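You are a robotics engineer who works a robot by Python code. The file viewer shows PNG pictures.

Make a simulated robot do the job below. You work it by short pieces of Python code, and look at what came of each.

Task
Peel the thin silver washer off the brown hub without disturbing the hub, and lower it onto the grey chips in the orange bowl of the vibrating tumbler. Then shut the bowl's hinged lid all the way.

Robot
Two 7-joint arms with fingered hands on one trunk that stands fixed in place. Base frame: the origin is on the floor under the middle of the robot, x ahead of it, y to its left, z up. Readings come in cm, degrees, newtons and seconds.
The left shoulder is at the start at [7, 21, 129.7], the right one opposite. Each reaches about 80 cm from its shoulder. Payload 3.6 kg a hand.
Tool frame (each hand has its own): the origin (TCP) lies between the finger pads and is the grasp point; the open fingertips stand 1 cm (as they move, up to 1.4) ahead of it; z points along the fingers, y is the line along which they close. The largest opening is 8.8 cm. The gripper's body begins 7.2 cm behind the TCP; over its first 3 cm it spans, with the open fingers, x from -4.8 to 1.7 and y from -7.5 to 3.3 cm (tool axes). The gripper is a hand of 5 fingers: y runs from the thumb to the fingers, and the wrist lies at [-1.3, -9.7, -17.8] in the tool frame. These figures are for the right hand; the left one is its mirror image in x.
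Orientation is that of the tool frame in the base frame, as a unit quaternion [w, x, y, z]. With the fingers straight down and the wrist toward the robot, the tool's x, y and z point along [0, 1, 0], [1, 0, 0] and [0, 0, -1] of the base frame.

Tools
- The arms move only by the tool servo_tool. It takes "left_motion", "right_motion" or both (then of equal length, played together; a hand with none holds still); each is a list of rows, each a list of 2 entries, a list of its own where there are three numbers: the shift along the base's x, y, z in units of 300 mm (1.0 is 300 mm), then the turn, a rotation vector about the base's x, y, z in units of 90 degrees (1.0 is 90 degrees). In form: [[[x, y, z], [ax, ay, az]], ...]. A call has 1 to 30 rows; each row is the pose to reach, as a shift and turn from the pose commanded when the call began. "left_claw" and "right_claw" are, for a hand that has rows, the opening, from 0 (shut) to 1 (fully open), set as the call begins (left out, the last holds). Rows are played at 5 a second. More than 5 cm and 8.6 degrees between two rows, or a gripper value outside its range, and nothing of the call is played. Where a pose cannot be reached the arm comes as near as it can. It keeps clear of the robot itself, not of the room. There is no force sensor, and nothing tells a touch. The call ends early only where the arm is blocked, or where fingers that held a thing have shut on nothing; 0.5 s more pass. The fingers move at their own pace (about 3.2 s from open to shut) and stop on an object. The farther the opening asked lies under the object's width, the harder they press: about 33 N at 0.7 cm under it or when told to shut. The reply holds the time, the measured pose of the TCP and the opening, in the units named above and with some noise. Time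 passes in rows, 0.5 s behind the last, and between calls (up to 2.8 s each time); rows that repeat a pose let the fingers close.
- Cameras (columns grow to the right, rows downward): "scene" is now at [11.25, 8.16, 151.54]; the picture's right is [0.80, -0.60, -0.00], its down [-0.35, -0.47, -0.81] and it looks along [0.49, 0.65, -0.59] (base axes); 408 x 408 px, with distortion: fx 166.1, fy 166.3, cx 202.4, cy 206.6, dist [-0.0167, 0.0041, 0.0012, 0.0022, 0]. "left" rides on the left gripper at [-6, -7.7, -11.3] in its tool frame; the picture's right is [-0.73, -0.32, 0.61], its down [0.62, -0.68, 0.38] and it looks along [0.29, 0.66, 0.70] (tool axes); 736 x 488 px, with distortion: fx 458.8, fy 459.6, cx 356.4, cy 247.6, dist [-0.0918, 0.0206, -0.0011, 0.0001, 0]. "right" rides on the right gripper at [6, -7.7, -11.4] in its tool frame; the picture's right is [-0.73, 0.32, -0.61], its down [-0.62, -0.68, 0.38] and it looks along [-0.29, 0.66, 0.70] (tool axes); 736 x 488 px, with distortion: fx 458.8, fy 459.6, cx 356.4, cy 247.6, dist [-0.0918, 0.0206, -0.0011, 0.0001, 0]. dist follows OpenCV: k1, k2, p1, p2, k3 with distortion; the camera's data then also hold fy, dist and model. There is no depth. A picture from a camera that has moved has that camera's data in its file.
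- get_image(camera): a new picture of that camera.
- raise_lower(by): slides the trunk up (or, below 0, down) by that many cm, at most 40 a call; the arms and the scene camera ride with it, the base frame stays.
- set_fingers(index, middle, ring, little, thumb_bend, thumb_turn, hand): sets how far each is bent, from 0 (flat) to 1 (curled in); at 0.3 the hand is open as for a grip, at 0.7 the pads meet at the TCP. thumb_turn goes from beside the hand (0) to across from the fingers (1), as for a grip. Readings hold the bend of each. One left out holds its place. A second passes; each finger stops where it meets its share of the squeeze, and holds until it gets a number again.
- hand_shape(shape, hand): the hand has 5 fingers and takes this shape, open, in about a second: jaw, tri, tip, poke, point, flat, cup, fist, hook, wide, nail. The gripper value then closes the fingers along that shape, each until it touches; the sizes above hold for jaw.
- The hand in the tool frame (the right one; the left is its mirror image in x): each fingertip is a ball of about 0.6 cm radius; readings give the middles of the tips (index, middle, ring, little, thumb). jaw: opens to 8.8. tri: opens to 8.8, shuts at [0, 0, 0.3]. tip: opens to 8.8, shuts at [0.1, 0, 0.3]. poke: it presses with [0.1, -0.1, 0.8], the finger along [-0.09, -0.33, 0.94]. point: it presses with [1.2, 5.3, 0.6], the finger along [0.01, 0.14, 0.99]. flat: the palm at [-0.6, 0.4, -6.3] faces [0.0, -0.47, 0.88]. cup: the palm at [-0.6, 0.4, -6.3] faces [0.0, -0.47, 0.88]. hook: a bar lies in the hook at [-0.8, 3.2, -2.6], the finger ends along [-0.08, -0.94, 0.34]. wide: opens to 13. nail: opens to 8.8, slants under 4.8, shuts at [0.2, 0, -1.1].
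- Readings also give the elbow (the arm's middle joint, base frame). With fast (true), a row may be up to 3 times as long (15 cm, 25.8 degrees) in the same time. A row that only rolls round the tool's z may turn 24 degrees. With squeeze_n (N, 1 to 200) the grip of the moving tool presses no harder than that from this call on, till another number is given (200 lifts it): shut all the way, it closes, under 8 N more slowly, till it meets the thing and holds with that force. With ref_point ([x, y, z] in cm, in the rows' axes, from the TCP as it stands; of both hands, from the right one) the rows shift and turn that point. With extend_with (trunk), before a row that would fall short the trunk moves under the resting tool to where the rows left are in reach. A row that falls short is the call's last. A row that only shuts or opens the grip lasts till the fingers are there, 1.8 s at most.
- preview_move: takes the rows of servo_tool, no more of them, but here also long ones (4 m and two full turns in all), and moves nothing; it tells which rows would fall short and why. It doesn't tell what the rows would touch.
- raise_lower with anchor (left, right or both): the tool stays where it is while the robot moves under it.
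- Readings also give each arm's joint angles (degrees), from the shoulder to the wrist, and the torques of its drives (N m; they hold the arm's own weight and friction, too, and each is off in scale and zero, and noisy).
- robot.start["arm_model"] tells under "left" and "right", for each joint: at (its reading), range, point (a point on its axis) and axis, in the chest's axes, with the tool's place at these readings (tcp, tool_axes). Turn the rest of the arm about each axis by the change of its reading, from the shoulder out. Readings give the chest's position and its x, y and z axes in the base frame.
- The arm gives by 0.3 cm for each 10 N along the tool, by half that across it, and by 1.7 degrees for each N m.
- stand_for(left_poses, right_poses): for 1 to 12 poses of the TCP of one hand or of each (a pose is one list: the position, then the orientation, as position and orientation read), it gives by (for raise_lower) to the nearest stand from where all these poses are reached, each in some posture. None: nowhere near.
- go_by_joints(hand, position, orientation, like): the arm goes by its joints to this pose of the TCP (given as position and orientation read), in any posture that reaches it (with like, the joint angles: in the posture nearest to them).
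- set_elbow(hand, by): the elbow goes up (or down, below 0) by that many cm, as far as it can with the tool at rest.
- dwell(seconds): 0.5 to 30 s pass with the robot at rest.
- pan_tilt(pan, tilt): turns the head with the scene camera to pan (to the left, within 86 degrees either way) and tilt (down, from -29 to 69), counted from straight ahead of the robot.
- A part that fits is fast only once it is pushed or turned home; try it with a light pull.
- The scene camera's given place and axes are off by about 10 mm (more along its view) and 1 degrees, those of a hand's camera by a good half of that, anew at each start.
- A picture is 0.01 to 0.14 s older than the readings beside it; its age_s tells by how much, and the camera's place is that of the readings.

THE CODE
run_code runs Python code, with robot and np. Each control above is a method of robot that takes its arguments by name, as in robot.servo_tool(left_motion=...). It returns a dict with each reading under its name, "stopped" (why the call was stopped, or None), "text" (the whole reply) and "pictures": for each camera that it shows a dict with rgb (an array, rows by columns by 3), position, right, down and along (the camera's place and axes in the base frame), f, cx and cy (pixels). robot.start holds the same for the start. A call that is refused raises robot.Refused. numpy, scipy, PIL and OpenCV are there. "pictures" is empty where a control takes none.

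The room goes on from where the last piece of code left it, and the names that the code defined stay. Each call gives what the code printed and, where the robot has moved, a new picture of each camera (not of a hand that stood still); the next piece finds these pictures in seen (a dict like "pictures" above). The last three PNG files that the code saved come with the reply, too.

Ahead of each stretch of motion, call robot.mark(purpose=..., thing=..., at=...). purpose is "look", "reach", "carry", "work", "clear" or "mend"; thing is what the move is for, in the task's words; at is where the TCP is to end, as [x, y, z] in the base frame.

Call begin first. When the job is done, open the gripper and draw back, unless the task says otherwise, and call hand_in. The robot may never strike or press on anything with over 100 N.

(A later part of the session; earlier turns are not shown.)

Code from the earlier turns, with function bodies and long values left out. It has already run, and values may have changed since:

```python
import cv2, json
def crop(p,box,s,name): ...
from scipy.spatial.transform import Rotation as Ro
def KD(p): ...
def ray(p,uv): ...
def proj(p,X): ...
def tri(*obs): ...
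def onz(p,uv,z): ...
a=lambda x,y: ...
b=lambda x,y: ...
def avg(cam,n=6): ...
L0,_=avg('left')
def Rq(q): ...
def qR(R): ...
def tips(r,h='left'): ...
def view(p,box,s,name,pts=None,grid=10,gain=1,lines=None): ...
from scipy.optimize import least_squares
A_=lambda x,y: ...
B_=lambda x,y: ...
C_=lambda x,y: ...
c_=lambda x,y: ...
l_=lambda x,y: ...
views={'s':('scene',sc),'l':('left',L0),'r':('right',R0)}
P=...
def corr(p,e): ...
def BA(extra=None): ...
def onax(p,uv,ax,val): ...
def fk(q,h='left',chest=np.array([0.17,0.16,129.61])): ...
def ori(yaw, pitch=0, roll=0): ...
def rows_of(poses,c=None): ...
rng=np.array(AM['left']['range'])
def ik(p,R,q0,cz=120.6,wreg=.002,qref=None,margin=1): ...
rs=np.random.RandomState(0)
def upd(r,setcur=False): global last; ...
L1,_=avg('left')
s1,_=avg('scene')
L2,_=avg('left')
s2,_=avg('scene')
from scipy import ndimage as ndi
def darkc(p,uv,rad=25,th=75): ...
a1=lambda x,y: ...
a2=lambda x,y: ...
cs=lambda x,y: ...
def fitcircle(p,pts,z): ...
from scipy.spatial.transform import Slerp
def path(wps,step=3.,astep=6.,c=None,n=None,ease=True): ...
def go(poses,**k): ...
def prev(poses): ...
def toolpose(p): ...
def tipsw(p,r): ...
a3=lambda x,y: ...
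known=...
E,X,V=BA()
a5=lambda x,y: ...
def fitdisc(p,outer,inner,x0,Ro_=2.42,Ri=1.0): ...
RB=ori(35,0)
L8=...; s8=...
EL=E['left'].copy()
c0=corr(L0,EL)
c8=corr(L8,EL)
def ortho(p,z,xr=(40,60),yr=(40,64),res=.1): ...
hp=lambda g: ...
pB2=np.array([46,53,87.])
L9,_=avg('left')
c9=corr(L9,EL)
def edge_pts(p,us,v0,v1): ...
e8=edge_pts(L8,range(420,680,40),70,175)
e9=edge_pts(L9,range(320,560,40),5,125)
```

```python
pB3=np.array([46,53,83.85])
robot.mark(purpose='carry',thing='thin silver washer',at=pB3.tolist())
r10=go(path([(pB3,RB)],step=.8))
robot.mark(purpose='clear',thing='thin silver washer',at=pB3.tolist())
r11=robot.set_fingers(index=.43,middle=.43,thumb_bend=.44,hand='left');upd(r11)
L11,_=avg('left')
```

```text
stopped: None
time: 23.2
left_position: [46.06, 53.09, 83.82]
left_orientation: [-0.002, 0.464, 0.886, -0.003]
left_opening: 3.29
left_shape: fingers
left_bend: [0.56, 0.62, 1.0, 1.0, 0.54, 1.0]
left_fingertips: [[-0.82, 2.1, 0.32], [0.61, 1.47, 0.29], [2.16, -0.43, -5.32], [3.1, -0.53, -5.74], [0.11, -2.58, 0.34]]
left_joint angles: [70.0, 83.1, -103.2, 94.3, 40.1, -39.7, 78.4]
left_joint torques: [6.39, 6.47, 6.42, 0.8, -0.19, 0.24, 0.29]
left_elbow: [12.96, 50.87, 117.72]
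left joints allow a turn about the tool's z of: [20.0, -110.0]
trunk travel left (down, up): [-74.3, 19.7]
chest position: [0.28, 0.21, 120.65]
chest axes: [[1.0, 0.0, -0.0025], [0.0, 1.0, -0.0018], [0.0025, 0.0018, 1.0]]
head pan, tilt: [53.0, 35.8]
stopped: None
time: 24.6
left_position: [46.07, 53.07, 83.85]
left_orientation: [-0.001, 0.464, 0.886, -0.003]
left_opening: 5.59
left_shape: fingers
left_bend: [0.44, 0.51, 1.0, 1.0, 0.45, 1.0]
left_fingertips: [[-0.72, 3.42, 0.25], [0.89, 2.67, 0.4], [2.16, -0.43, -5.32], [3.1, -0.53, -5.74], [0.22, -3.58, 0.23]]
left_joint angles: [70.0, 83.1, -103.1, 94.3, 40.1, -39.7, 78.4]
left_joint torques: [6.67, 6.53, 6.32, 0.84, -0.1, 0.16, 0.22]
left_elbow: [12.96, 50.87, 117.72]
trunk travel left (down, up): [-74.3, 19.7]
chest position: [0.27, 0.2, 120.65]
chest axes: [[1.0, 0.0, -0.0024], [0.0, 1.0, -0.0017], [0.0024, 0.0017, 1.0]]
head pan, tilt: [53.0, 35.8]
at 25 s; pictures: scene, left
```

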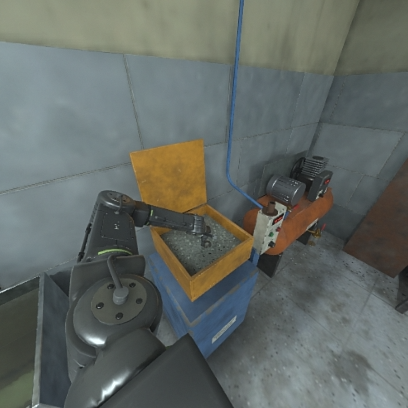

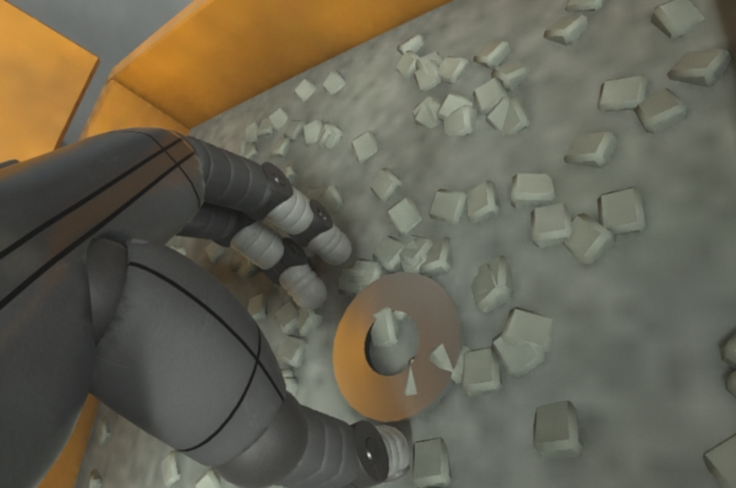

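```python
c11=corr(L11,EL)
views.update(l8=('left',L8),l9=('left',L9),l11=('left',L11),s8=('scene',s8))
s8_=lambda x,y:(115+x/5-.5,125+y/5-.5)
P['bBR'].update(l8=(227,147),l9=(152,94),l11=(112,68));P['bBR'].pop('s')
P['lidc']=dict(l=l_(499,680),l8=(219,138),l9=(140,85),l11=(99,56))
P['bFR']['s8']=s8_(694,560);P['bFL']['s8']=s8_(384,778);P['bBL']['s8']=s8_(175,511)
P['lidL']['s8']=s8_(73,138);P['lidR']['s8']=s8_(441,67)
known=[k for k in known if k[0][0]=='s']
def ex(X,V):
    e=np.stack([L8['right'],L8['down'],L8['along']])@(V['l8']['position']-L8['position'])
    return list((e-EL[:3])/.1)+[(X['lidL'][2]-X['lidR'][2])/.1,(X['lidL'][1]-X['lidR'][1]-X['bBL'][1]+X['bBR'][1])/.2,(X['lidR'][0]-X['lidc'][0])/.1,(X['lidL'][0]-X['bBL'][0])/.2]
E2,X2,V2=BA(ex)
print(onax(c8,(0,7),0,62.8),onax(c8,(219,138),0,62.8),onax(c9,(14,0),0,62.8),onax(c0,l_(335,647),0,62.8))
print('back rim inner',[onz(c8,uv,88.35) for uv in[(155,426),(137,487),(204,244)]],'outer',[onz(c8,uv,88.35) for uv in[(147,423),(129,487),(197,242)]])
print('lid bottom',[onz(c8,uv,89.45) for uv in[(135,416),(116,487),(188,239)]])
view(L11,(0,0,368,244),3,'a.png',grid=20)
```

```text
cost 43.53404452523918 {'scene': array([-0.43, -0.81, -1.58,  0.98, -0.03,  0.2 ]), 'left': array([ 0.34,  0.03,  0.69, -0.14, -0.16, -0.58]), 'right': array([-0.09,  0.39, -0.55,  0.07,  0.07, -0.47])}
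plate1 [206.12  12.94   0.08] [0.98 0.53 0.5 ] {'s': [0.3, 0.4], 'l': [0.4, 1.0], 'r': [0.1, -0.1], 'l1': [-0.7, -0.2]}
plate2 [206.37 -29.02  -0.03] [1.12 0.6  0.5 ] {'s': [-0.2, -0.1], 'l': [0.2, -0.3], 'r': [0.2, 0.1]}
leg1 [170.66 -35.77  -0.03] [0.96 0.54 0.5 ] {'s': [-0.1, -0.1], 'l': [1.2, 0.0], 'r': [0.3, -0.6]}
leg2 [170.6  -39.84  -0.04] [0.95 0.57 0.5 ] {'s': [-0.5, -0.0], 'l': [0.3, -0.7], 'r': [0.5, 0.1]}
foot [115.1   40.78  -0.01] [0.41 0.33 0.49] {'s': [-0.0, 0.1], 'r': [-0.2, -0.3], 'l1': [0.0, 0.0], 'l2': [0.2, -0.1]}
foot2 [181.32  40.91   0.01] [0.77 0.45 0.49] {'s': [0.1, 0.1], 'r': [-0.1, 0.5], 'l1': [-0.9, 0.4], 'l2': [0.2, -0.6]}
cross [171.79 -20.08  -0.02] [0.92 0.58 0.5 ] {'l': [-0.4, -0.5], 'r': [-0.4, 0.4]}
drip [170.18  34.79  16.  ] [2.1  0.42 2.  ] {'s': [0.6, -0.0], 'l': [0.5, -0.1], 'r': [-0.1, 0.1], 'l1': [-1.0, 0.1], 'l2': [-0.2, -0.3], 'l3': [0.3, 0.5]}
h1 [118.5   42.88  80.38] [0.85 0.34 0.64] {'s': [0.4, -0.6], 'l': [0.2, 0.1], 'r': [0.2, -0.6], 'l1': [-0.8, 0.5], 'l2': [0.2, 0.2], 's2': [-0.0, -0.1], 'l3': [0.9, 0.0]}
h2 [164.48  31.78  47.01] [2.08 0.43 1.6 ] {'s': [0.6, 0.0], 'l': [0.4, -0.2], 'r': [-0.2, -0.2], 'l1': [-0.4, 0.4]}
red [79.09 34.46 86.17] [0.32 0.2  0.56] {'s': [0.4, 0.3], 'l': [1.2, -0.5], 'r': [-0.2, 0.6], 'l1': [-0.5, 0.5], 'l2': [-0.4, -0.6]}
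washer [ 72.86  39.05 103.23] [0.15 0.18 0.23] {'s': [0.1, -0.3], 'l': [0.8, 0.8], 'l1': [-1.2, 1.3], 'l2': [-1.0, -0.7], 's2': [0.0, -0.1], 'l3': [1.8, -0.2]}
bFR [62.98 37.78 88.29] [0.24 0.23 0.23] {'s': [0.5, -0.3], 'l': [0.4, -0.2], 's8': [0.8, -0.3]}
bBR [62.96 73.56 88.29] [0.25 0.33 0.21] {'l': [0.5, 0.7], 'l8': [1.1, -1.6], 'l9': [-0.4, 0.4], 'l11': [-0.6, 0.5]}
bFL [27.01 37.46 88.31] [0.22 0.36 0.25] {'s': [-1.3, 1.1], 'l': [-7.2, -0.7], 's8': [-1.2, 0.2]}
bBL [26.8  73.37 88.31] [0.3  0.49 0.25] {'s': [-0.2, 0.1], 's8': [0.5, 0.1]}
lidR [ 62.91  77.17 124.64] [0.25 0.49 0.26] {'s': [-0.0, -0.2], 's8': [0.0, 0.4]}
lidL [ 26.74  76.98 124.63] [0.3  0.55 0.25] {'s': [-0.0, -0.1], 's8': [0.1, -0.0]}
dot [71.17 38.99 98.58] [0.14 0.18 0.25] {'l': [0.9, 0.6], 'l1': [-1.0, 1.3], 'l2': [-1.1, -0.8], 's2': [0.0, -0.1], 'l3': [1.7, -0.2]}
lidc [62.91 73.23 89.36] [0.23 0.31 0.2 ] {'l': [-0.3, -0.1], 'l8': [0.8, -0.2], 'l9': [0.2, -0.6], 'l11': [-0.7, 1.2]}
s [ 0.5 -0.7]
s [0.2 0.8]
s [0.2 0.1]
s2 [-0.6 -0.1]
s2 [-0.7 -0. ]
s3 [-0.5 -0. ]
s3 [-0.5  0.1]
[ 62.8   74.4  105.13] [62.8  73.02 89.52] [62.8  72.94 97.78] [ 62.8   74.48 102.58]
back rim inner [array([41.52, 72.37, 88.35]), array([37.82, 72.6 , 88.35]), array([54.15, 72.61, 88.35])] outer [array([41.56, 73.46, 88.35]), array([37.61, 73.56, 88.35]), array([54.46, 73.68, 88.35])]
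lid bottom [array([41.89, 73.16, 89.45]), array([37.68, 73.07, 89.45]), array([54.14, 73.03, 89.45])]
at 25 s; pictures: a.png
```

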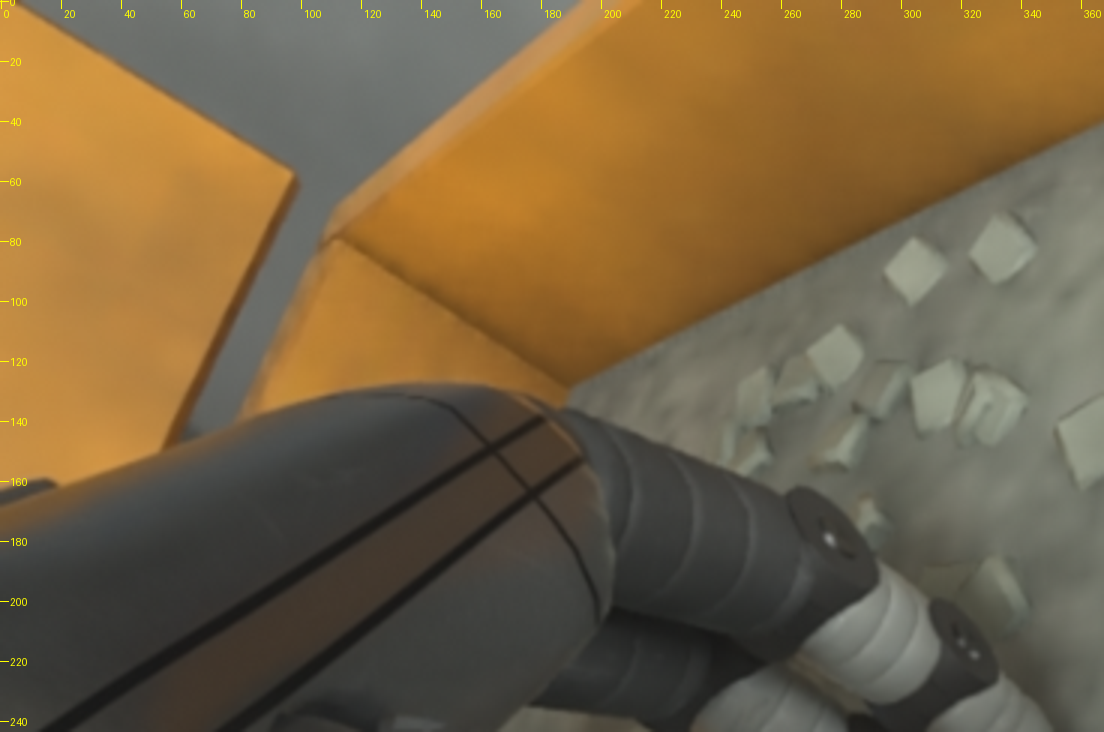

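```python
ES=E2['scene'];q1_=corr(s1,ES);q2_=corr(s2,ES)
view(s1,(0,240,130,408),5,'a.png',gain=1.6);view(s8,(0,240,130,408),5,'b.png',gain=1.6)
print('tub',tri((q1_,(53,288)),(q2_,(47,273))),'wall',tri((q1_,(131.5,86)),(q2_,(123,54))))
H=np.array([0,73.55,89.0]);ex_=np.array([1.,0,0])
def lidpose(th,tau,x=29.1,r=31,psi=0,off=0):
    t=np.radians(th);u=np.array([0,-np.cos(t),np.sin(t)]);n=np.array([0,np.sin(t),np.cos(t)])
    a=np.cos(np.radians(psi))*ex_-np.sin(np.radians(psi))*u;ta=np.radians(tau)
    z=np.cos(ta)*a-np.sin(ta)*n;y=np.sin(ta)*a+np.cos(ta)*n
    return H+x*ex_+r*u+off*n,Ro.from_matrix(np.stack([np.cross(y,z),y,z],1))
for psi in(0,15,30):
    W_=[((45,53,93),RB),((33,58,108),Slerp([0,1],Ro.concatenate([RB,lidpose(96,10,psi=psi)[1]]))(.4)),((22,68,119),lidpose(96,10,psi=psi)[1]),lidpose(96,10,22.5,psi=psi),lidpose(96,10,psi=psi)]+[lidpose(th,10+20*(96-th)/93,psi=psi) for th in np.linspace(86,3,10)]
    print(psi);prev(W_)
    print([ (w[0]+w[1].apply([1.3,-9.7,-17.8])).round(0).tolist() for w in W_])
```

```text
tub (array([-18.08,  78.4 ,  83.34]), [0.94, 0.94]) wall (array([ 35.74,  87.39, 155.47]), [0.39, 0.39])
0
every row is in reach
left fingertips at the last pose, as now bent (base frame): [[31.1, 42.0, 93.4], [30.9, 43.6, 92.7], [24.4, 44.8, 92.8], [24.0, 45.8, 92.8], [27.5, 42.6, 87.4]]
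[[36.0, 49.0, 111.0], [17.0, 56.0, 120.0], [3.0, 61.0, 118.0], [3.0, 70.0, 119.0], [10.0, 70.0, 119.0], [10.0, 66.0, 118.0], [9.0, 62.0, 117.0], [9.0, 58.0, 115.0], [9.0, 55.0, 112.0], [9.0, 52.0, 109.0], [9.0, 49.0, 106.0], [9.0, 47.0, 103.0], [9.0, 46.0, 99.0], [9.0, 44.0, 95.0], [9.0, 44.0, 91.0]]
15
left hand would fall short: row 15 (row 15: the arm would meet the robot's body; short by 3.3 cm and 6.0 degrees; another posture of the arm reaches the last pose; with extend_with the robot looks for a place from which the rows are in reach)
left fingertips at the last pose, as now bent (base frame): [[31.3, 42.6, 93.4], [30.6, 44.0, 92.6], [24.0, 43.5, 92.9], [23.4, 44.4, 92.9], [27.5, 42.2, 87.4]]
[[36.0, 49.0, 111.0], [18.0, 55.0, 122.0], [3.0, 62.0, 123.0], [4.0, 71.0, 124.0], [10.0, 71.0, 124.0], [10.0, 65.0, 123.0], [10.0, 61.0, 122.0], [10.0, 56.0, 120.0], [10.0, 52.0, 117.0], [9.0, 48.0, 113.0], [9.0, 45.0, 110.0], [9.0, 43.0, 105.0], [9.0, 41.0, 101.0], [9.0, 39.0, 96.0], [9.0, 39.0, 91.0]]
30
left hand would fall short: row 11, 12, 13, 14, 15 (row 11: joint 4 at its end (1 is at the shoulder); short by 3.9 cm and 6.0 degrees; another posture of the arm reaches the last pose; with extend_with the robot looks for a place from which the rows are in reach)
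left fingertips at the last pose, as now bent (base frame): [[31.2, 43.1, 93.3], [30.2, 44.3, 92.6], [24.0, 42.1, 92.9], [23.1, 42.8, 93.0], [27.6, 41.8, 87.4]]
[[36.0, 49.0, 111.0], [20.0, 55.0, 123.0], [5.0, 62.0, 128.0], [5.0, 71.0, 129.0], [12.0, 71.0, 129.0], [12.0, 65.0, 128.0], [11.0, 60.0, 126.0], [11.0, 54.0, 124.0], [11.0, 49.0, 121.0], [11.0, 45.0, 117.0], [11.0, 41.0, 113.0], [11.0, 38.0, 108.0], [11.0, 36.0, 103.0], [11.0, 34.0, 97.0], [11.0, 34.0, 92.0]]
at 25 s; pictures: scene, a.png, b.png
```

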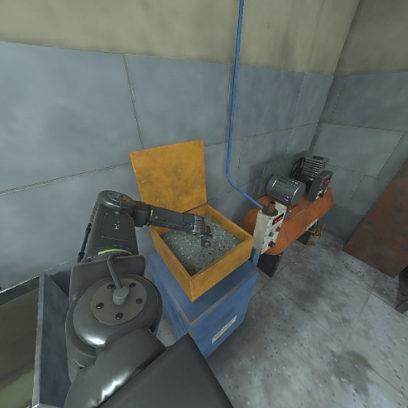

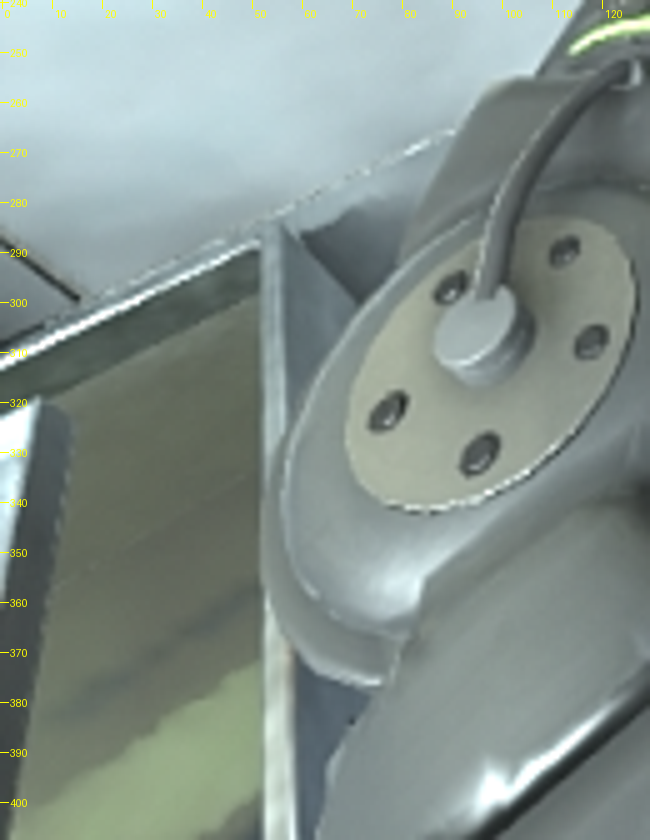

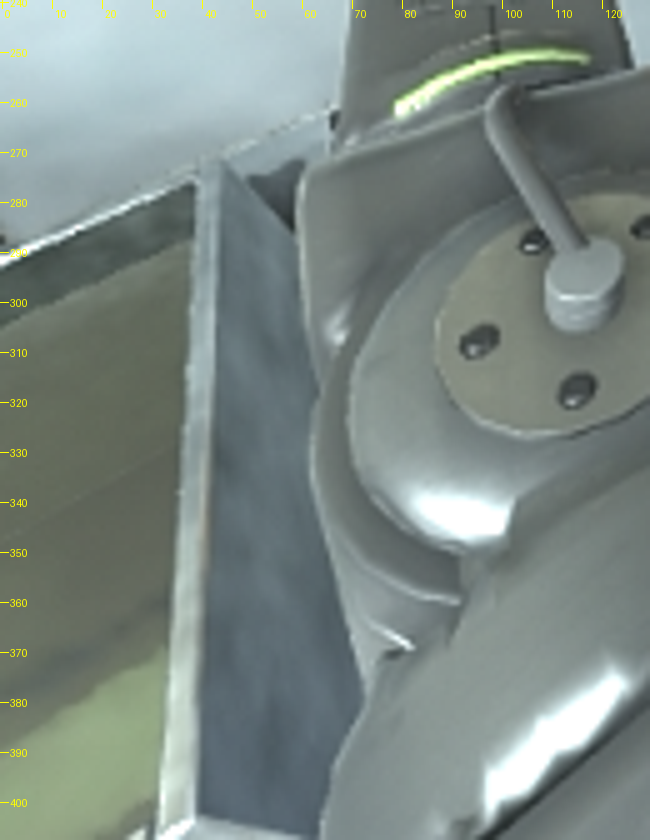

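```python
def vline(*obs):
    A=[];bb=[]
    for p,uv in obs:
        o,d=ray(p,uv);nn=np.array([-d[1],d[0]]);nn/=np.linalg.norm(nn);A.append(nn);bb.append(nn@o[:2])
    return np.linalg.lstsq(np.array(A),np.array(bb),rcond=None)[0]
print('joint',vline((c8,(290,0)),(c8,(248,137)),(corr(L2,EL),(264,150)),(corr(L2,EL),(213,470)),(c0,l_(397,655))))
print('thing',onz(corr(s8,ES),(39,403),0),onz(corr(s8,ES),(39,403),30),onz(corr(s8,ES),(39,403),80))
pA,RA=lidpose(96,8,22.5);SL=Slerp([0,1],Ro.concatenate([RB,RA]))
ps=path([((45.5,53,89),SL(.02)),((41,55,99),SL(.2)),((29.5,61.5,111),SL(.6)),((23,70.5,118),SL(.9)),(pA,RA)],step=3.2,astep=6)
print(len(ps));prev(ps)
for p,R in ps[::2]:print(p,p+R.apply([0,4.5,1]),p+R.apply([4.5,5.5,-2]))
```

```text
joint [58.61 52.2 ]
thing [-57.15  74.24   0.  ] [-43.05  60.4   30.  ] [-19.55  37.35  80.  ]
24
every row is in reach
left fingertips at the last pose, as now bent (base frame): [[23.4, 80.2, 120.1], [23.4, 79.3, 118.6], [17.3, 76.9, 117.7], [16.9, 76.8, 116.7], [22.3, 73.2, 119.9]]
[45.95 53.   85.31] [49.63 55.59 84.32] [47.83 59.86 87.28]
[45.51 53.   88.95] [49.18 55.62 88.  ] [47.28 59.9  90.88]
[44.1  53.5  93.43] [47.72 56.25 92.67] [45.33 60.6  95.03]
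[41.53 54.74 98.16] [45.05 57.66 97.58] [42.15 62.01 99.28]
[ 38.64  56.11 102.13] [ 42.    59.25 101.74] [ 38.58  63.48 102.57]
[ 35.18  57.81 105.67] [ 38.31  61.18 105.44] [ 34.51  65.15 105.27]
[ 31.67  59.86 108.87] [ 34.54  63.46 108.74] [ 30.53  67.03 107.55]
[ 28.65  62.24 111.87] [ 31.23  66.06 111.77] [ 27.21  69.12 109.6 ]
[ 25.77  65.08 114.62] [ 28.06  69.08 114.48] [ 24.2   71.57 111.46]
[ 23.67  68.29 116.86] [ 25.69  72.42 116.64] [ 22.13  74.33 112.92]
[ 22.84  71.65 118.46] [ 24.65  75.88 118.13] [ 21.42  77.3  113.91]
[ 22.53  75.27 119.48] [ 24.2   79.54 119.07] [ 21.25  80.61 114.55]
at 25 s; pictures: scene
```

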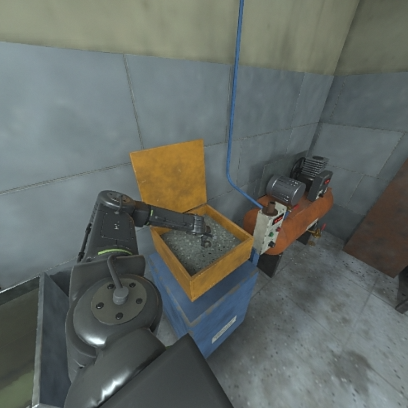

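```python
wf=[onz(corr(L1,EL),a1(135,1040),0),onz(corr(L2,EL),a2(288,900),0),onz(corr(L2,EL),a2(300,1040),0)];print(wf)
if min(w[1] for w in wf)>86:
    robot.mark(purpose='reach',thing="bowl's hinged lid",at=pA.tolist())
    r12=go(ps,left_claw=.62,squeeze_n=10)
    L12,_=avg('left');s12,_=avg('scene')
    view(s12,(60,115,300,315),4.2,'c.png',proj(corr(s12,ES),tipsw(L12,r12)),gain=1.3)
```

```text
[array([83.06, 88.11,  0.  ]), array([97.36, 87.93,  0.  ]), array([81.8 , 88.03,  0.  ])]
stopped: None
time: 30.1
left_position: [22.58, 76.83, 119.85]
left_orientation: [0.707, 0.014, 0.701, -0.088]
left_opening: 5.31
left_shape: tri
left_bend: [0.45, 0.45, 0.95, 0.96, 0.47, 1.0]
left_fingertips: [[-0.69, 3.33, 0.32], [0.85, 3.28, 0.3], [2.04, -0.65, -4.76], [2.97, -0.61, -5.18], [0.02, -3.43, 0.16]]
left_joint angles: [115.0, 134.7, -89.3, 83.0, 126.2, -31.9, 41.9]
left_joint torques: [-2.94, -8.11, 7.37, 2.31, 0.34, 0.55, 0.22]
left_elbow: [-10.82, 45.01, 112.53]
left joints allow a turn about the tool's z of: [80.0, -80.0]
trunk travel left (down, up): [-74.3, 19.7]
chest position: [0.08, 0.25, 120.54]
chest axes: [[1.0, 0.0, -0.0011], [0.0, 1.0, -0.0019], [0.0011, 0.0019, 1.0]]
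head pan, tilt: [53.0, 35.8]
at 30 s; pictures: scene, left, c.png
```

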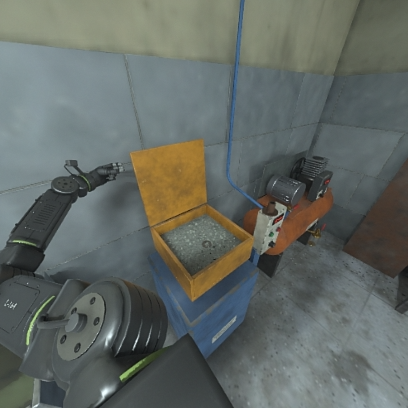

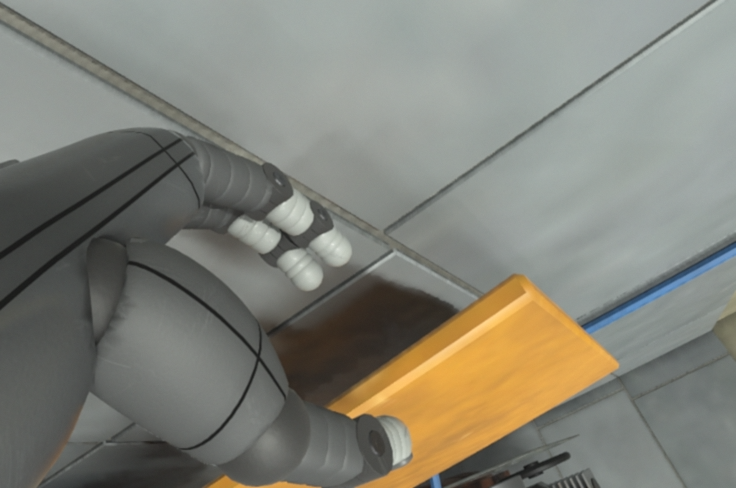

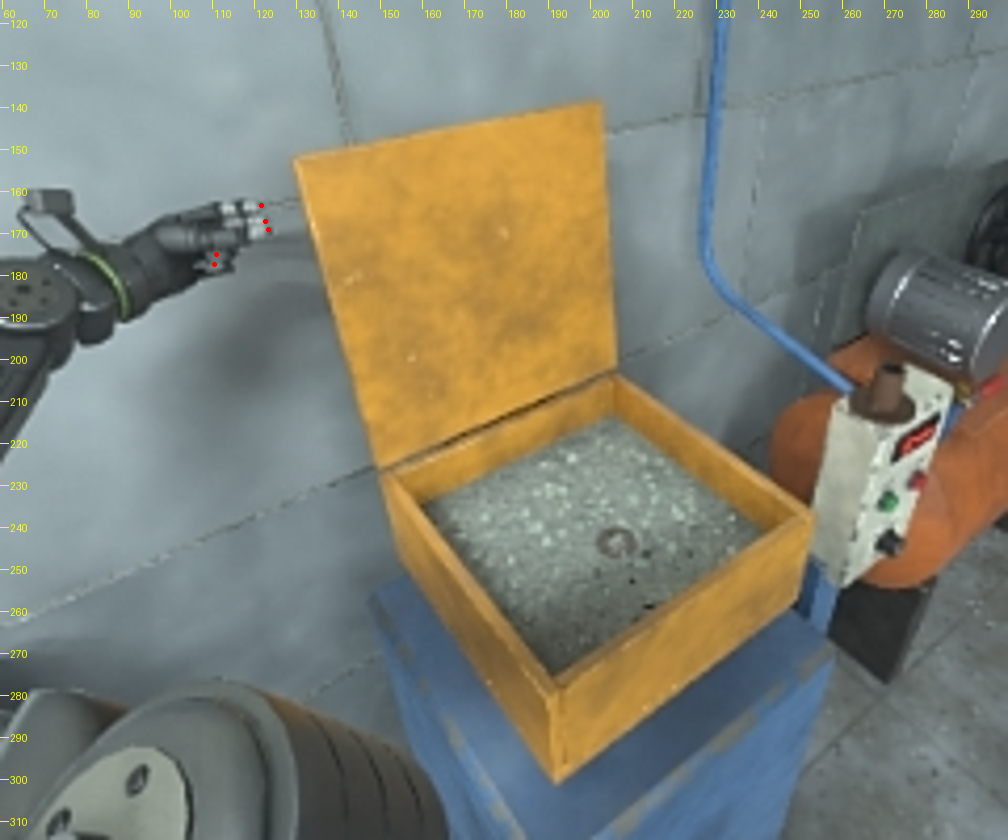

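```python
c12=corr(L12,EL);q12=corr(s12,ES)
view(L12,(440,250,640,420),5,'a.png',grid=20)
print('lidL',tri((c12,(531,291)),(q12,(60+293/4.2-.5,115+158/4.2-.5))),'lidR',tri((c12,(619,368)),(q12,(60+602/4.2-.5,115+100/4.2-.5))))
for xx in(26.6,26.9):
    print([onax(c12,uv,0,xx) for uv in[(517,274),(524,274),(532,295),(527,291),(328,406),(352,417),(207,487)]])
```

```text
lidL (array([ 26.43,  76.3 , 124.86]), [0.02, 0.02]) lidR (array([ 62.04,  76.12, 124.84]), [0.17, 0.17])
[array([ 26.6 ,  77.13, 124.71]), array([ 26.6 ,  77.  , 124.92]), array([ 26.6 ,  76.21, 124.79]), array([ 26.6 ,  76.42, 124.71]), array([ 26.6 ,  76.32, 115.52]), array([ 26.6 ,  75.47, 116.46]), array([ 26.6 ,  75.62, 107.46])]
[array([ 26.9 ,  77.23, 124.68]), array([ 26.9 ,  77.1 , 124.89]), array([ 26.9 ,  76.3 , 124.75]), array([ 26.9 ,  76.51, 124.68]), array([ 26.9 ,  76.41, 115.32]), array([ 26.9 ,  75.54, 116.27]), array([ 26.9,  75.7, 107.1])]
at 30 s; pictures: a.png
```

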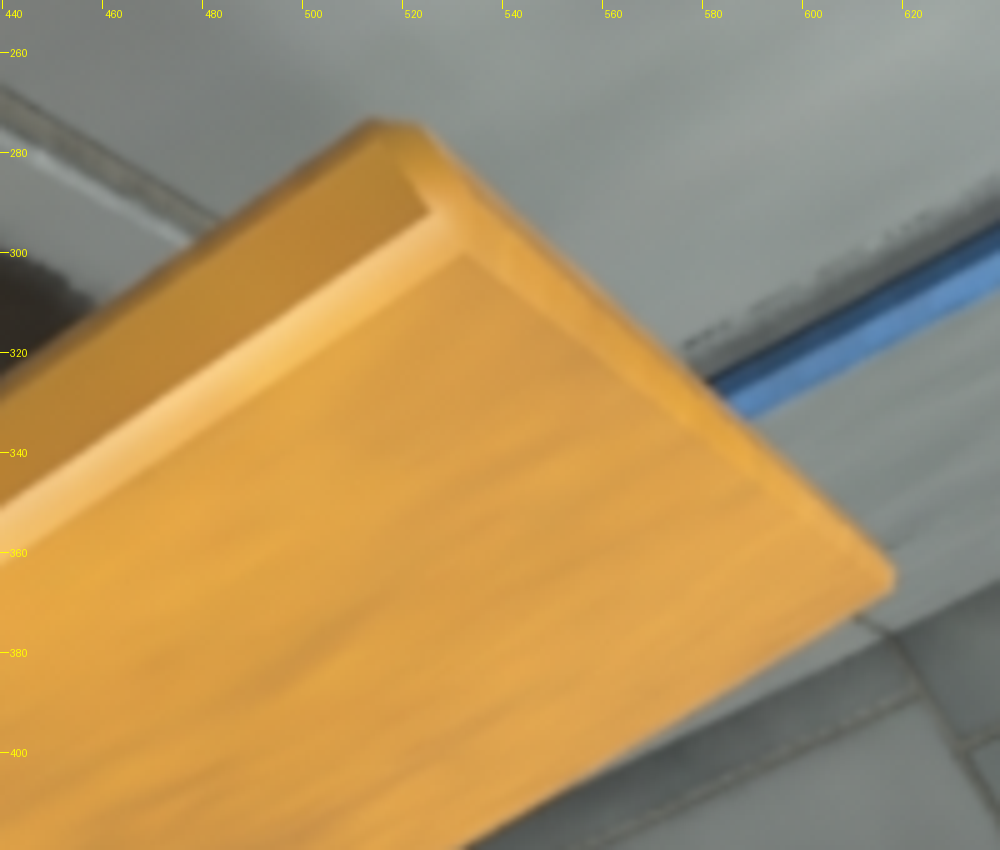

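```python
pI,RI=lidpose(95,15,28.8)
ps=path([lidpose(95,12,25),(pI,RI)],step=1.4)
arc=[lidpose(th,15+13*(95-th)/92,28.8) for th in np.linspace(88,3,14)]
prev(ps+arc+[lidpose(2,30,26.5),lidpose(-1,35,26.5),lidpose(8,30,23)])
robot.mark(purpose='reach',thing="bowl's hinged lid",at=pI.tolist())
r13=go(ps,left_claw=.25)
L13,_=avg('left');s13,_=avg('scene')
view(s13,(90,130,170,200),10,'c.png',proj(corr(s13,ES),tipsw(L13,r13)),gain=1.3)
```

```text
left hand would fall short: row 12, 13, 14, 15, 16, 17, 18, 19, 20, 21, 22, 23 (row 12: joint 2, 5 at its end (1 is at the shoulder); short by 3.6 cm and 7.0 degrees; another posture of the arm reaches the last pose; with extend_with the robot looks for a place from which the rows are in reach)
left fingertips at the last pose, as now bent (base frame): [[25.0, 42.5, 96.0], [25.0, 44.0, 95.8], [18.7, 45.2, 94.8], [18.3, 46.1, 94.9], [21.5, 42.4, 90.2]]
stopped: None
time: 31.7
left_position: [28.85, 76.18, 119.81]
left_orientation: [0.703, 0.063, 0.697, -0.124]
left_opening: 2.03
left_shape: tri
left_bend: [0.6, 0.6, 0.95, 0.96, 0.61, 1.0]
left_fingertips: [[-0.67, 1.65, 0.47], [0.79, 1.69, 0.32], [2.17, -0.69, -4.56], [3.15, -0.67, -5.15], [0.02, -1.7, 0.3]]
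left_joint angles: [121.4, 126.6, -94.4, 77.6, 128.2, -34.4, 36.9]
left_joint torques: [-1.14, -10.53, 6.62, 2.77, 0.39, 0.51, 0.23]
left_elbow: [-6.3, 47.72, 112.04]
left joints allow a turn about the tool's z of: [70.0, -70.0]
trunk travel left (down, up): [-74.3, 19.7]
chest position: [0.12, 0.27, 120.54]
chest axes: [[1.0, 0.0, -0.0014], [0.0, 1.0, -0.0021], [0.0014, 0.0021, 1.0]]
head pan, tilt: [53.0, 35.8]
at 32 s; pictures: scene, left, c.png
```

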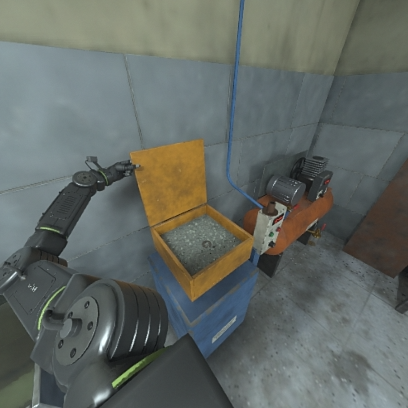

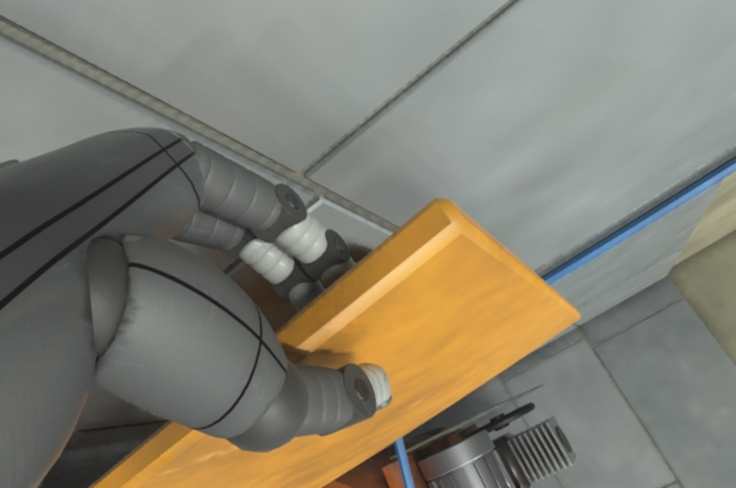

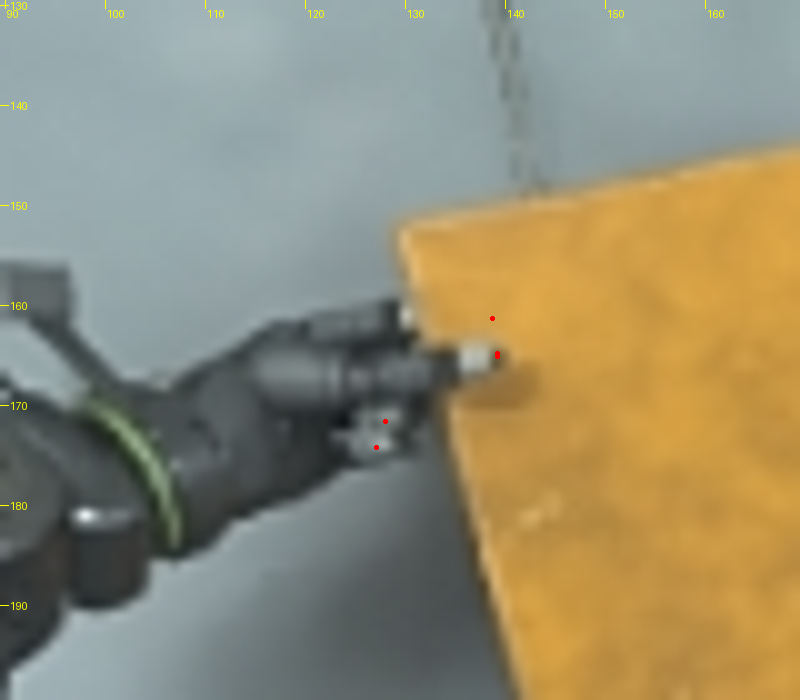

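```python
def lp(th,tau,psi=0,rho=0,x=28.8,r=31,off=0):
    p,R=lidpose(th,tau,x,r,psi,off)
    return p,Ro.from_euler('x',-rho,degrees=True)*R   # rho>0: the hand lags the lid's turn
def arc_of(tau1,psi1,rho1,n=18,th1=3,fr=1.):
    out=[]
    for th in np.linspace(95,th1,n+1)[1:]:
        s=min(1,(95-th)/92/fr);out.append(lp(th,15+(tau1-15)*s,psi1*s,rho1*s))
    return out
for a_ in[(28,0,0),(15,0,0),(28,-15,0),(28,15,0),(28,0,20),(28,-15,20),(28,15,20),(40,0,0),(40,0,20)]:
    for fr in(1,.4):
        print(a_,fr,robot.preview_move(left_motion=rows_of(arc_of(*a_,fr=fr)))['text'].split('\n')[0][:190])
q=np.array(r13['left_joint angles'])
for p,R in arc_of(28,0,0,n=9):
    q,e,el=ik(p,R,q,wreg=.005);print(q.round(0),round(e,2),el)
print('final options')
p,R=lp(3,28)
for k in range(8):
    q,e,el=ik(p,R,rs.uniform(rng[:,0],rng[:,1]),qref=rng.mean(1))
    if e<.3:print(q.round(0),el)
```

```text
(28, 0, 0) 1 left hand would fall short: row 7, 8, 9, 10, 11, 12, 13, 14, 15, 16, 17, 18 (row 7: joint 2, 5 at its end (1 is at the shoulder); short by 1.6 cm and 3.0 degrees; another posture of the arm 
(28, 0, 0) 0.4 left hand would fall short: row 8, 9, 10, 11, 12, 13, 14, 15, 16, 17, 18 (row 8: joint 2, 5 at its end (1 is at the shoulder); short by 1.0 cm and 2.0 degrees; another posture of the arm rea
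(15, 0, 0) 1 left hand would fall short: row 7, 8, 9, 10, 11, 12, 13, 14, 15, 16, 17, 18 (row 7: joint 2, 5 at its end (1 is at the shoulder); short by 3.0 cm and 5.0 degrees; another posture of the arm 
(15, 0, 0) 0.4 left hand would fall short: row 7, 8, 9, 10, 11, 12, 13, 14, 15, 16, 17, 18 (row 7: joint 2, 5 at its end (1 is at the shoulder); short by 3.0 cm and 5.0 degrees; another posture of the arm 
(28, -15, 0) 1 left hand would fall short: row 7, 8, 9, 10, 11, 12, 13, 14, 15, 16, 17, 18 (row 7: joint 2, 5 at its end (1 is at the shoulder); short by 2.0 cm and 3.0 degrees; another posture of the arm 
(28, -15, 0) 0.4 left hand would fall short: row 8, 9, 10, 11, 12, 13, 14, 15, 16, 17, 18 (row 8: joint 2, 5 at its end (1 is at the shoulder); short by 1.6 cm and 3.0 degrees; another posture of the arm rea
(28, 15, 0) 1 left hand would fall short: row 7, 8, 9, 10, 11, 12, 13, 14, 15, 16, 17, 18 (row 7: joint 2 at its end (1 is at the shoulder); short by 1.4 cm and 3.0 degrees; another posture of the arm rea
(28, 15, 0) 0.4 left hand would fall short: row 8, 9, 10, 11, 12, 13, 14, 15, 16, 17, 18 (row 8: joint 2 at its end (1 is at the shoulder); short by 0.7 cm and 1.0 degrees; another posture of the arm reache
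(28, 0, 20) 1 left hand would fall short: row 7, 8, 9, 10, 11, 12, 13, 14, 15, 16, 17, 18 (row 7: joint 2, 5 at its end (1 is at the shoulder); short by 1.4 cm and 2.0 degrees; another posture of the arm 
(28, 0, 20) 0.4 left hand would fall short: row 8, 9, 10, 11, 12, 13, 14, 15, 16, 17, 18 (row 8: joint 2, 5 at its end (1 is at the shoulder); short by 1.0 cm and 2.0 degrees; another posture of the arm rea
(28, -15, 20) 1 left hand would fall short: row 7, 8, 9, 10, 11, 12, 13, 14, 15, 16, 17, 18 (row 7: joint 2, 5 at its end (1 is at the shoulder); short by 2.3 cm and 3.0 degrees; another posture of the arm 
(28, -15, 20) 0.4 left hand would fall short: row 7, 8, 9, 10, 11, 12, 13, 14, 15, 16, 17, 18 (row 7: joint 2, 5 at its end (1 is at the shoulder); short by 1.4 cm and 2.0 degrees; another posture of the arm 
(28, 15, 20) 1 left hand would fall short: row 7, 8, 9, 10, 11, 12, 13, 14, 15, 16, 17, 18 (row 7: joint 2, 5 at its end (1 is at the shoulder); short by 0.5 cm and 1.0 degrees; another posture of the arm 
(28, 15, 20) 0.4 left hand would fall short: row 9, 10, 11, 12, 13, 14, 15, 16, 17, 18 (row 9: joint 2, 5 at its end (1 is at the shoulder); short by 1.0 cm and 2.0 degrees; another posture of the arm reache
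(40, 0, 0) 1 left hand would fall short: row 8, 9, 10, 11, 12, 13, 14, 15, 16, 17, 18 (row 8: joint 2, 5 at its end (1 is at the shoulder); short by 2.4 cm and 4.0 degrees; another posture of the arm rea
(40, 0, 0) 0.4 left hand would fall short: row 11, 12, 13, 14, 15, 16, 17, 18 (row 11: joint 2, 5 at its end (1 is at the shoulder); short by 2.6 cm and 5.0 degrees; another posture of the arm reaches the 
(40, 0, 20) 1 left hand would fall short: row 8, 9, 10, 11, 12, 13, 14, 15, 16, 17, 18 (row 8: joint 2, 5 at its end (1 is at the shoulder); short by 2.0 cm and 3.0 degrees; another posture of the arm rea
(40, 0, 20) 0.4 left hand would fall short: row 11, 12, 13, 14, 15, 16, 17, 18 (row 11: joint 2, 5 at its end (1 is at the shoulder); short by 2.7 cm and 5.0 degrees; another posture of the arm reaches the 
[122. 135. -95.  93. 124. -29.  33.] 0.0 [ -9.32  44.92 110.  ]
[125. 142. -98. 105. 121. -26.  26.] 0.0 [-11.04  42.26 107.43]
[ 112.  146. -102.  115.  161.  -14.  -20.] 0.1 [-14.89  40.55 111.12]
[ 114.  146. -107.  119.  163.  -13.  -35.] 2.82 [-14.53  40.5  110.24]
[ 115.  146. -112.  123.  163.  -13.  -49.] 5.16 [-14.23  40.42 109.5 ]
[ 116.  146. -119.  125.  163.  -13.  -64.] 7.0 [-13.96  40.3  108.8 ]
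[ 118.  146. -126.  124.  163.  -15.  -80.] 8.36 [-13.58  40.13 107.89]
[ 120.  146. -134.  120.  163.  -19.  -96.] 9.23 [-12.98  39.92 106.69]
[ 124.  146. -142.  113.  163.  -26. -112.] 9.67 [-12.06  39.69 105.19]
final options
[-60.  23.  30. 113.  14.  37.  28.] [-15.62  34.35 104.46]
[-13. -16.  75. 113. 106. -74. -85.] [ 0.97 15.24 90.98]
[-13. -16.  75. 113. 106. -74. -85.] [ 0.97 15.25 90.98]
[ -63.   29.   27.  113. -154.  -39. -162.] [-15.26  36.9  106.38]
[-13. -16.  75. 113. 106. -74. -85.] [ 0.97 15.24 90.98]
at 32 s; pictures: scene
```

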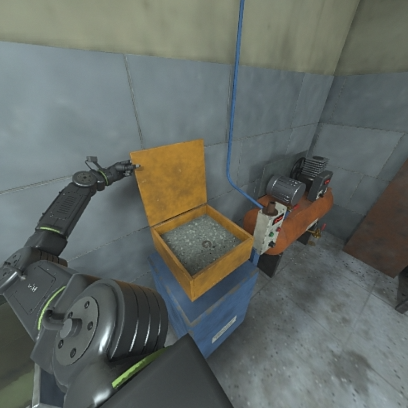

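```python
def ik_el(p,R,el,q0,cz=120.6):
    ch=np.array([0.17,0.16,cz])
    def f(q):
        t,M,pt=fk(q,chest=ch)
        return np.r_[t+[.17,.29,-.1]-p,np.degrees((Ro.from_matrix(M)*R.inv()).as_rotvec())*.5,(pt[3]-el)*.1]
    o=least_squares(f,q0,max_nfev=40);return o.x,np.linalg.norm(o.fun)
wrap=lambda a:(np.array(a)+180)%360-180
SH=np.array([7,21.2,120.6])
def elbow_at(w,sw):
    d=w-SH;D=np.linalg.norm(d);d/=D;a=(30.8**2-29.3**2+D*D)/(2*D);h=np.sqrt(max(30.8**2-a*a,0))
    bk=np.array([-1.,0,0]);bk-=d*(bk@d);bk/=np.linalg.norm(bk);up=np.cross(d,bk)
    return SH+a*d+h*(np.cos(np.radians(sw))*bk+np.sin(np.radians(sw))*up)
for th,tau in[(95,15),(75,20),(55,25),(30,28),(3,28)]:
    p,R=lp(th,tau);w=p+R.apply([1.3,-9.7,-17.8]);print('theta',th,w)
    q=np.array([-30,40,60,100,90,-20,0.])
    for sw in(-60,-40,-20,0,20,40,60):
        q,e=ik_el(p,R,elbow_at(w,sw),q);q=wrap(q)
        sN=q[:3] if q[1]<90 else wrap([q[0]+180,180-q[1],q[2]+180]);sF=wrap([sN[0]+180,180-sN[1],sN[2]+180])
        wN=q[4:] if q[5]<0 else wrap([q[4]+180,-q[5],q[6]+180]);wP=wrap([wN[0]+180,-wN[1],wN[2]+180])
        ok=lambda v,i:'ok' if np.all((v>=rng[i:i+3,0])&(v<=rng[i:i+3,1])) else '--'
        print('  ',sw,round(e,1),sN.round(0),ok(sN,0),sF.round(0),ok(sF,0),round(q[3]),wN.round(0),ok(wN,4),wP.round(0),ok(wP,4))
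```

```text
theta 95 [  9.1   71.39 119.  ]
   -60 0.0 [-26.  52.  85.] ok [154. 128. -95.] ok 78 [ 95. -54.  48.] ok [ -85.   54. -132.] ok
   -40 0.0 [-46.  53.  85.] ok [134. 127. -95.] ok 78 [113. -41.  44.] ok [ -67.   41. -136.] ok
   -20 0.0 [-66.  54.  86.] -- [114. 126. -94.] ok 78 [139. -31.  31.] ok [ -41.   31. -149.] ok
   0 0.0 [-87.  54.  87.] -- [ 93. 126. -93.] ok 78 [177. -26.   6.] -- [  -3.   26. -174.] --
   20 0.0 [-109.   55.   88.] -- [ 71. 125. -92.] ok 78 [-144.  -29.  -21.] ok [ 36.  29. 159.] ok
   40 0.0 [-130.   55.   90.] -- [ 50. 125. -90.] ok 78 [-116.  -39.  -36.] ok [ 64.  39. 144.] ok
   60 0.0 [-152.   55.   92.] -- [ 28. 125. -88.] ok 78 [-97. -52. -41.] ok [ 83.  52. 139.] ok
theta 75 [  8.76  62.94 116.9 ]
   -60 0.0 [-26.  37.  84.] ok [154. 143. -96.] ok 103 [ 96. -51.  36.] ok [ -84.   51. -144.] ok
   -40 0.0 [-45.  38.  83.] ok [135. 142. -97.] ok 103 [112. -35.  30.] ok [ -68.   35. -150.] ok
   -20 0.0 [-65.  40.  83.] ok [115. 140. -97.] ok 103 [142. -22.  10.] ok [ -38.   22. -170.] ok
   0 0.0 [-85.  42.  83.] -- [ 95. 138. -97.] ok 103 [-163.  -19.  -35.] ok [ 17.  19. 145.] ok
   20 0.0 [-106.   44.   84.] -- [ 74. 136. -96.] ok 103 [-122.  -29.  -66.] ok [ 58.  29. 114.] ok
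   40 0.0 [-128.   45.   87.] -- [ 52. 135. -93.] ok 103 [-102.  -44.  -76.] ok [ 78.  44. 104.] ok
   60 0.0 [-150.   46.   89.] -- [ 30. 134. -91.] ok 103 [-89. -60. -78.] ok [ 91.  60. 102.] ok
theta 55 [  8.57  55.48 112.6 ]
   -60 0.0 [-25.  22.  81.] ok [155. 158. -99.] -- 120 [100. -51.  13.] ok [ -80.   51. -167.] ok
   -40 0.0 [-43.  25.  77.] ok [ 137.  155. -103.] -- 120 [115. -34.   6.] ok [ -65.   34. -174.] --
   -20 0.0 [-62.  29.  75.] ok [ 118.  151. -105.] -- 120 [147. -20. -20.] ok [-33.  20. 160.] ok
   0 0.0 [-81.  34.  74.] -- [  99.  146. -106.] ok 120 [-153.  -20.  -73.] ok [ 27.  20. 107.] ok
   20 0.0 [-101.   38.   75.] -- [  79.  142. -105.] ok 120 [-117.  -32. -102.] ok [63. 32. 78.] ok
   40 0.0 [-123.   42.   79.] -- [  57.  138. -101.] ok 120 [-101.  -49. -111.] ok [79. 49. 69.] ok
   60 0.0 [-146.   45.   84.] -- [ 34. 135. -96.] ok 120 [ -90.  -67. -113.] ok [90. 67. 67.] ok
theta 30 [  8.53  47.73 103.67]
   -60 0.0 [-25.   0.  72.] ok [ 155.  180. -108.] -- 128 [105. -54. -31.] ok [-75.  54. 149.] ok
   -40 0.0 [-41.   7.  64.] ok [ 139.  173. -116.] -- 128 [121. -37. -41.] ok [-59.  37. 139.] ok
   -20 0.0 [-57.  16.  57.] ok [ 123.  164. -123.] -- 128 [152. -24. -67.] ok [-28.  24. 113.] ok
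   0 0.0 [-72.  26.  53.] -- [ 108.  154. -127.] -- 128 [-156.  -23. -115.] ok [24. 23. 65.] ok
   20 0.0 [-89.  37.  52.] -- [  91.  143. -128.] ok 128 [-122.  -35. -144.] ok [58. 35. 36.] ok
   40 0.0 [-108.   47.   55.] -- [  72.  133. -125.] ok 128 [-106.  -52. -155.] ok [74. 52. 25.] ok
   60 0.0 [-132.   56.   65.] -- [  48.  124. -115.] ok 128 [ -96.  -70. -159.] ok [84. 70. 21.] ok
theta 3 [ 8.53 43.88 90.35]
   -60 0.0 [-23. -12.  65.] ok [ 157. -168. -115.] -- 113 [115. -63. -89.] ok [-65.  63.  91.] ok
   -40 0.0 [-37.  -3.  51.] ok [ 143. -177. -129.] -- 113 [ 132.  -49. -100.] ok [-48.  49.  80.] ok
   -20 0.0 [-49.   8.  40.] ok [ 131.  172. -140.] -- 113 [ 157.  -38. -121.] ok [-23.  38.  59.] ok
   0 0.0 [-59.  22.  30.] ok [ 121.  158. -150.] -- 113 [-170.  -37. -149.] -- [10. 37. 31.] ok
   20 0.0 [-67.  36.  23.] -- [ 113.  144. -157.] -- 113 [-141.  -44. -173.] -- [39. 44.  7.] ok
   40 0.0 [-75.  52.  17.] -- [ 105.  128. -163.] -- 113 [-121.  -57.  172.] -- [59. 57. -8.] ok
   60 0.0 [-82.  67.  12.] -- [  98.  113. -168.] -- 113 [-107.  -72.  165.] ok [ 73.  72. -15.] ok
at 32 s; pictures: none, as the robot has not moved
```

```python
import time,re
t0=time.time();res=[]
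for tau1 in(28,36,44):
  for psi1 in(-25,-35,-45):
    for rho1 in(0,15,30):
      for fr in(.4,):
        tx=robot.preview_move(left_motion=rows_of(arc_of(tau1,psi1,rho1,fr=fr,th1=0)))['text'].split('\n')[0]
        m=re.search(r'\((row \d+:[^(;]*)',tx);print(tau1,psi1,rho1,fr,m.group(1) if m else tx[:60])
print(time.time()-t0)
```

```text
28 -25 0 0.4 row 8: joint 2, 5 at its end 
28 -25 15 0.4 row 7: joint 2, 5 at its end 
28 -25 30 0.4 row 6: joint 2, 5 at its end 
28 -35 0 0.4 row 8: joint 2, 5 at its end 
28 -35 15 0.4 row 6: joint 2, 5 at its end 
28 -35 30 0.4 row 5: joint 2, 5 at its end 
28 -45 0 0.4 row 9: joint 2, 5 at its end 
28 -45 15 0.4 row 6: joint 2, 5 at its end 
28 -45 30 0.4 row 5: joint 2, 5 at its end 
36 -25 0 0.4 row 11: joint 2, 5 at its end 
36 -25 15 0.4 row 8: joint 2, 5 at its end 
36 -25 30 0.4 row 7: joint 2, 5 at its end 
36 -35 0 0.4 every row is in reach
36 -35 15 0.4 row 8: joint 2, 5 at its end 
36 -35 30 0.4 row 6: joint 2, 5 at its end 
36 -45 0 0.4 every row is in reach
36 -45 15 0.4 row 7: joint 2, 5 at its end 
36 -45 30 0.4 row 6: joint 2, 5 at its end 
44 -25 0 0.4 every row is in reach
44 -25 15 0.4 every row is in reach
44 -25 30 0.4 row 9: joint 2, 5 at its end 
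44 -35 0 0.4 every row is in reach
44 -35 15 0.4 every row is in reach
44 -35 30 0.4 row 7: joint 2, 5 at its end 
44 -45 0 0.4 row 7: joint 5, 6 at its end 
44 -45 15 0.4 every row is in reach
44 -45 30 0.4 row 7: joint 2, 5 at its end 
7.280803918838501
at 32 s; pictures: scene
```

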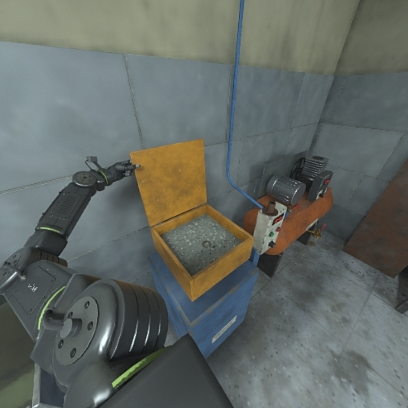

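```python
c13=corr(L13,EL);t13,R13=toolpose(L13)
def intool(c,t,R,uv,x):
    o,d=ray(c,uv);o=R.inv().apply(o-t);d=R.inv().apply(d);return o+d*(x-o[0])/d[0]
print([intool(c13,t13,R13,uv,0) for uv in[(369,387),(345,395),(310,401),(275,404),(230,380),(160,320)]])
print(proj(c13,tipsw(L13,r13)))
view(L13,(180,150,480,470),3,'a.png',proj(c13,tipsw(L13,r13)),grid=20,gain=1.3)
for tau1,psi1,rho1 in[(28,-25,-15),(28,-35,-15),(32,-35,-10),(32,-40,0),(36,-25,-10),(36,-30,-5),(36,-35,-5),(36,-40,0),(38,-35,0),(40,-30,0),(40,-35,0),(36,-15,-20),(28,-15,-30)]:
    o=[]
    for fr in(.3,.45,.6,.8):
        tx=robot.preview_move(left_motion=rows_of(arc_of(tau1,psi1,rho1,n=24,fr=fr,th1=-2)))['text'].split('\n')[0]
        m=re.search(r'\((row \d+:[^(;]*)',tx);o.append(m.group(1) if m else tx[:9])
    print(tau1,psi1,rho1,o)
```

```text
[array([ 0.  , -1.65,  0.39]), array([ 0.  , -2.16, -0.99]), array([ 0.  , -2.6 , -2.53]), array([ 0.  , -2.88, -3.74]), array([ 0.  , -2.54, -4.89]), array([ 0.  , -1.55, -6.43])]
[[352.14 290.92]
 [318.33 313.75]
 [174.97 363.21]
 [131.52 377.99]
 [367.34 388.33]]
28 -25 -15 ['row 13: joint 2, 5 at its end ', 'row 13: joint 2, 5 at its end ', 'row 10: joint 2, 5 at its end ', 'row 9: joint 2, 5 at its end ']
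28 -35 -15 ['every row', 'every row', 'every row', 'row 9: joint 2, 5 at its end ']
32 -35 -10 ['every row', 'every row', 'every row', 'row 9: joint 2, 5 at its end ']
32 -40 0 ['row 14: joint 2, 5 at its end ', 'row 14: joint 2, 5 at its end ', 'row 10: joint 2, 5 at its end ', 'row 9: joint 2, 5 at its end ']
36 -25 -10 ['every row', 'every row', 'every row', 'row 10: joint 2, 5 at its end ']
36 -30 -5 ['every row', 'every row', 'every row', 'row 10: joint 2, 5 at its end ']
36 -35 -5 ['every row', 'every row', 'every row', 'row 10: joint 2, 5 at its end ']
36 -40 0 ['every row', 'every row', 'every row', 'row 9: joint 2, 5 at its end ']
38 -35 0 ['every row', 'every row', 'every row', 'row 10: joint 2, 5 at its end ']
40 -30 0 ['every row', 'every row', 'every row', 'row 10: joint 2, 5 at its end ']
40 -35 0 ['every row', 'every row', 'every row', 'row 10: joint 2, 5 at its end ']
36 -15 -20 ['row 15: joint 2, 5 at its end ', 'row 15: joint 2, 5 at its end ', 'row 15: joint 2, 5 at its end ', 'row 10: joint 2, 5 at its end ']
28 -15 -30 ['row 12: joint 2, 5 at its end ', 'row 12: joint 2, 5 at its end ', 'row 10: joint 2, 5 at its end ', 'row 9: joint 2, 5 at its end ']
at 32 s; pictures: scene, a.png
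```

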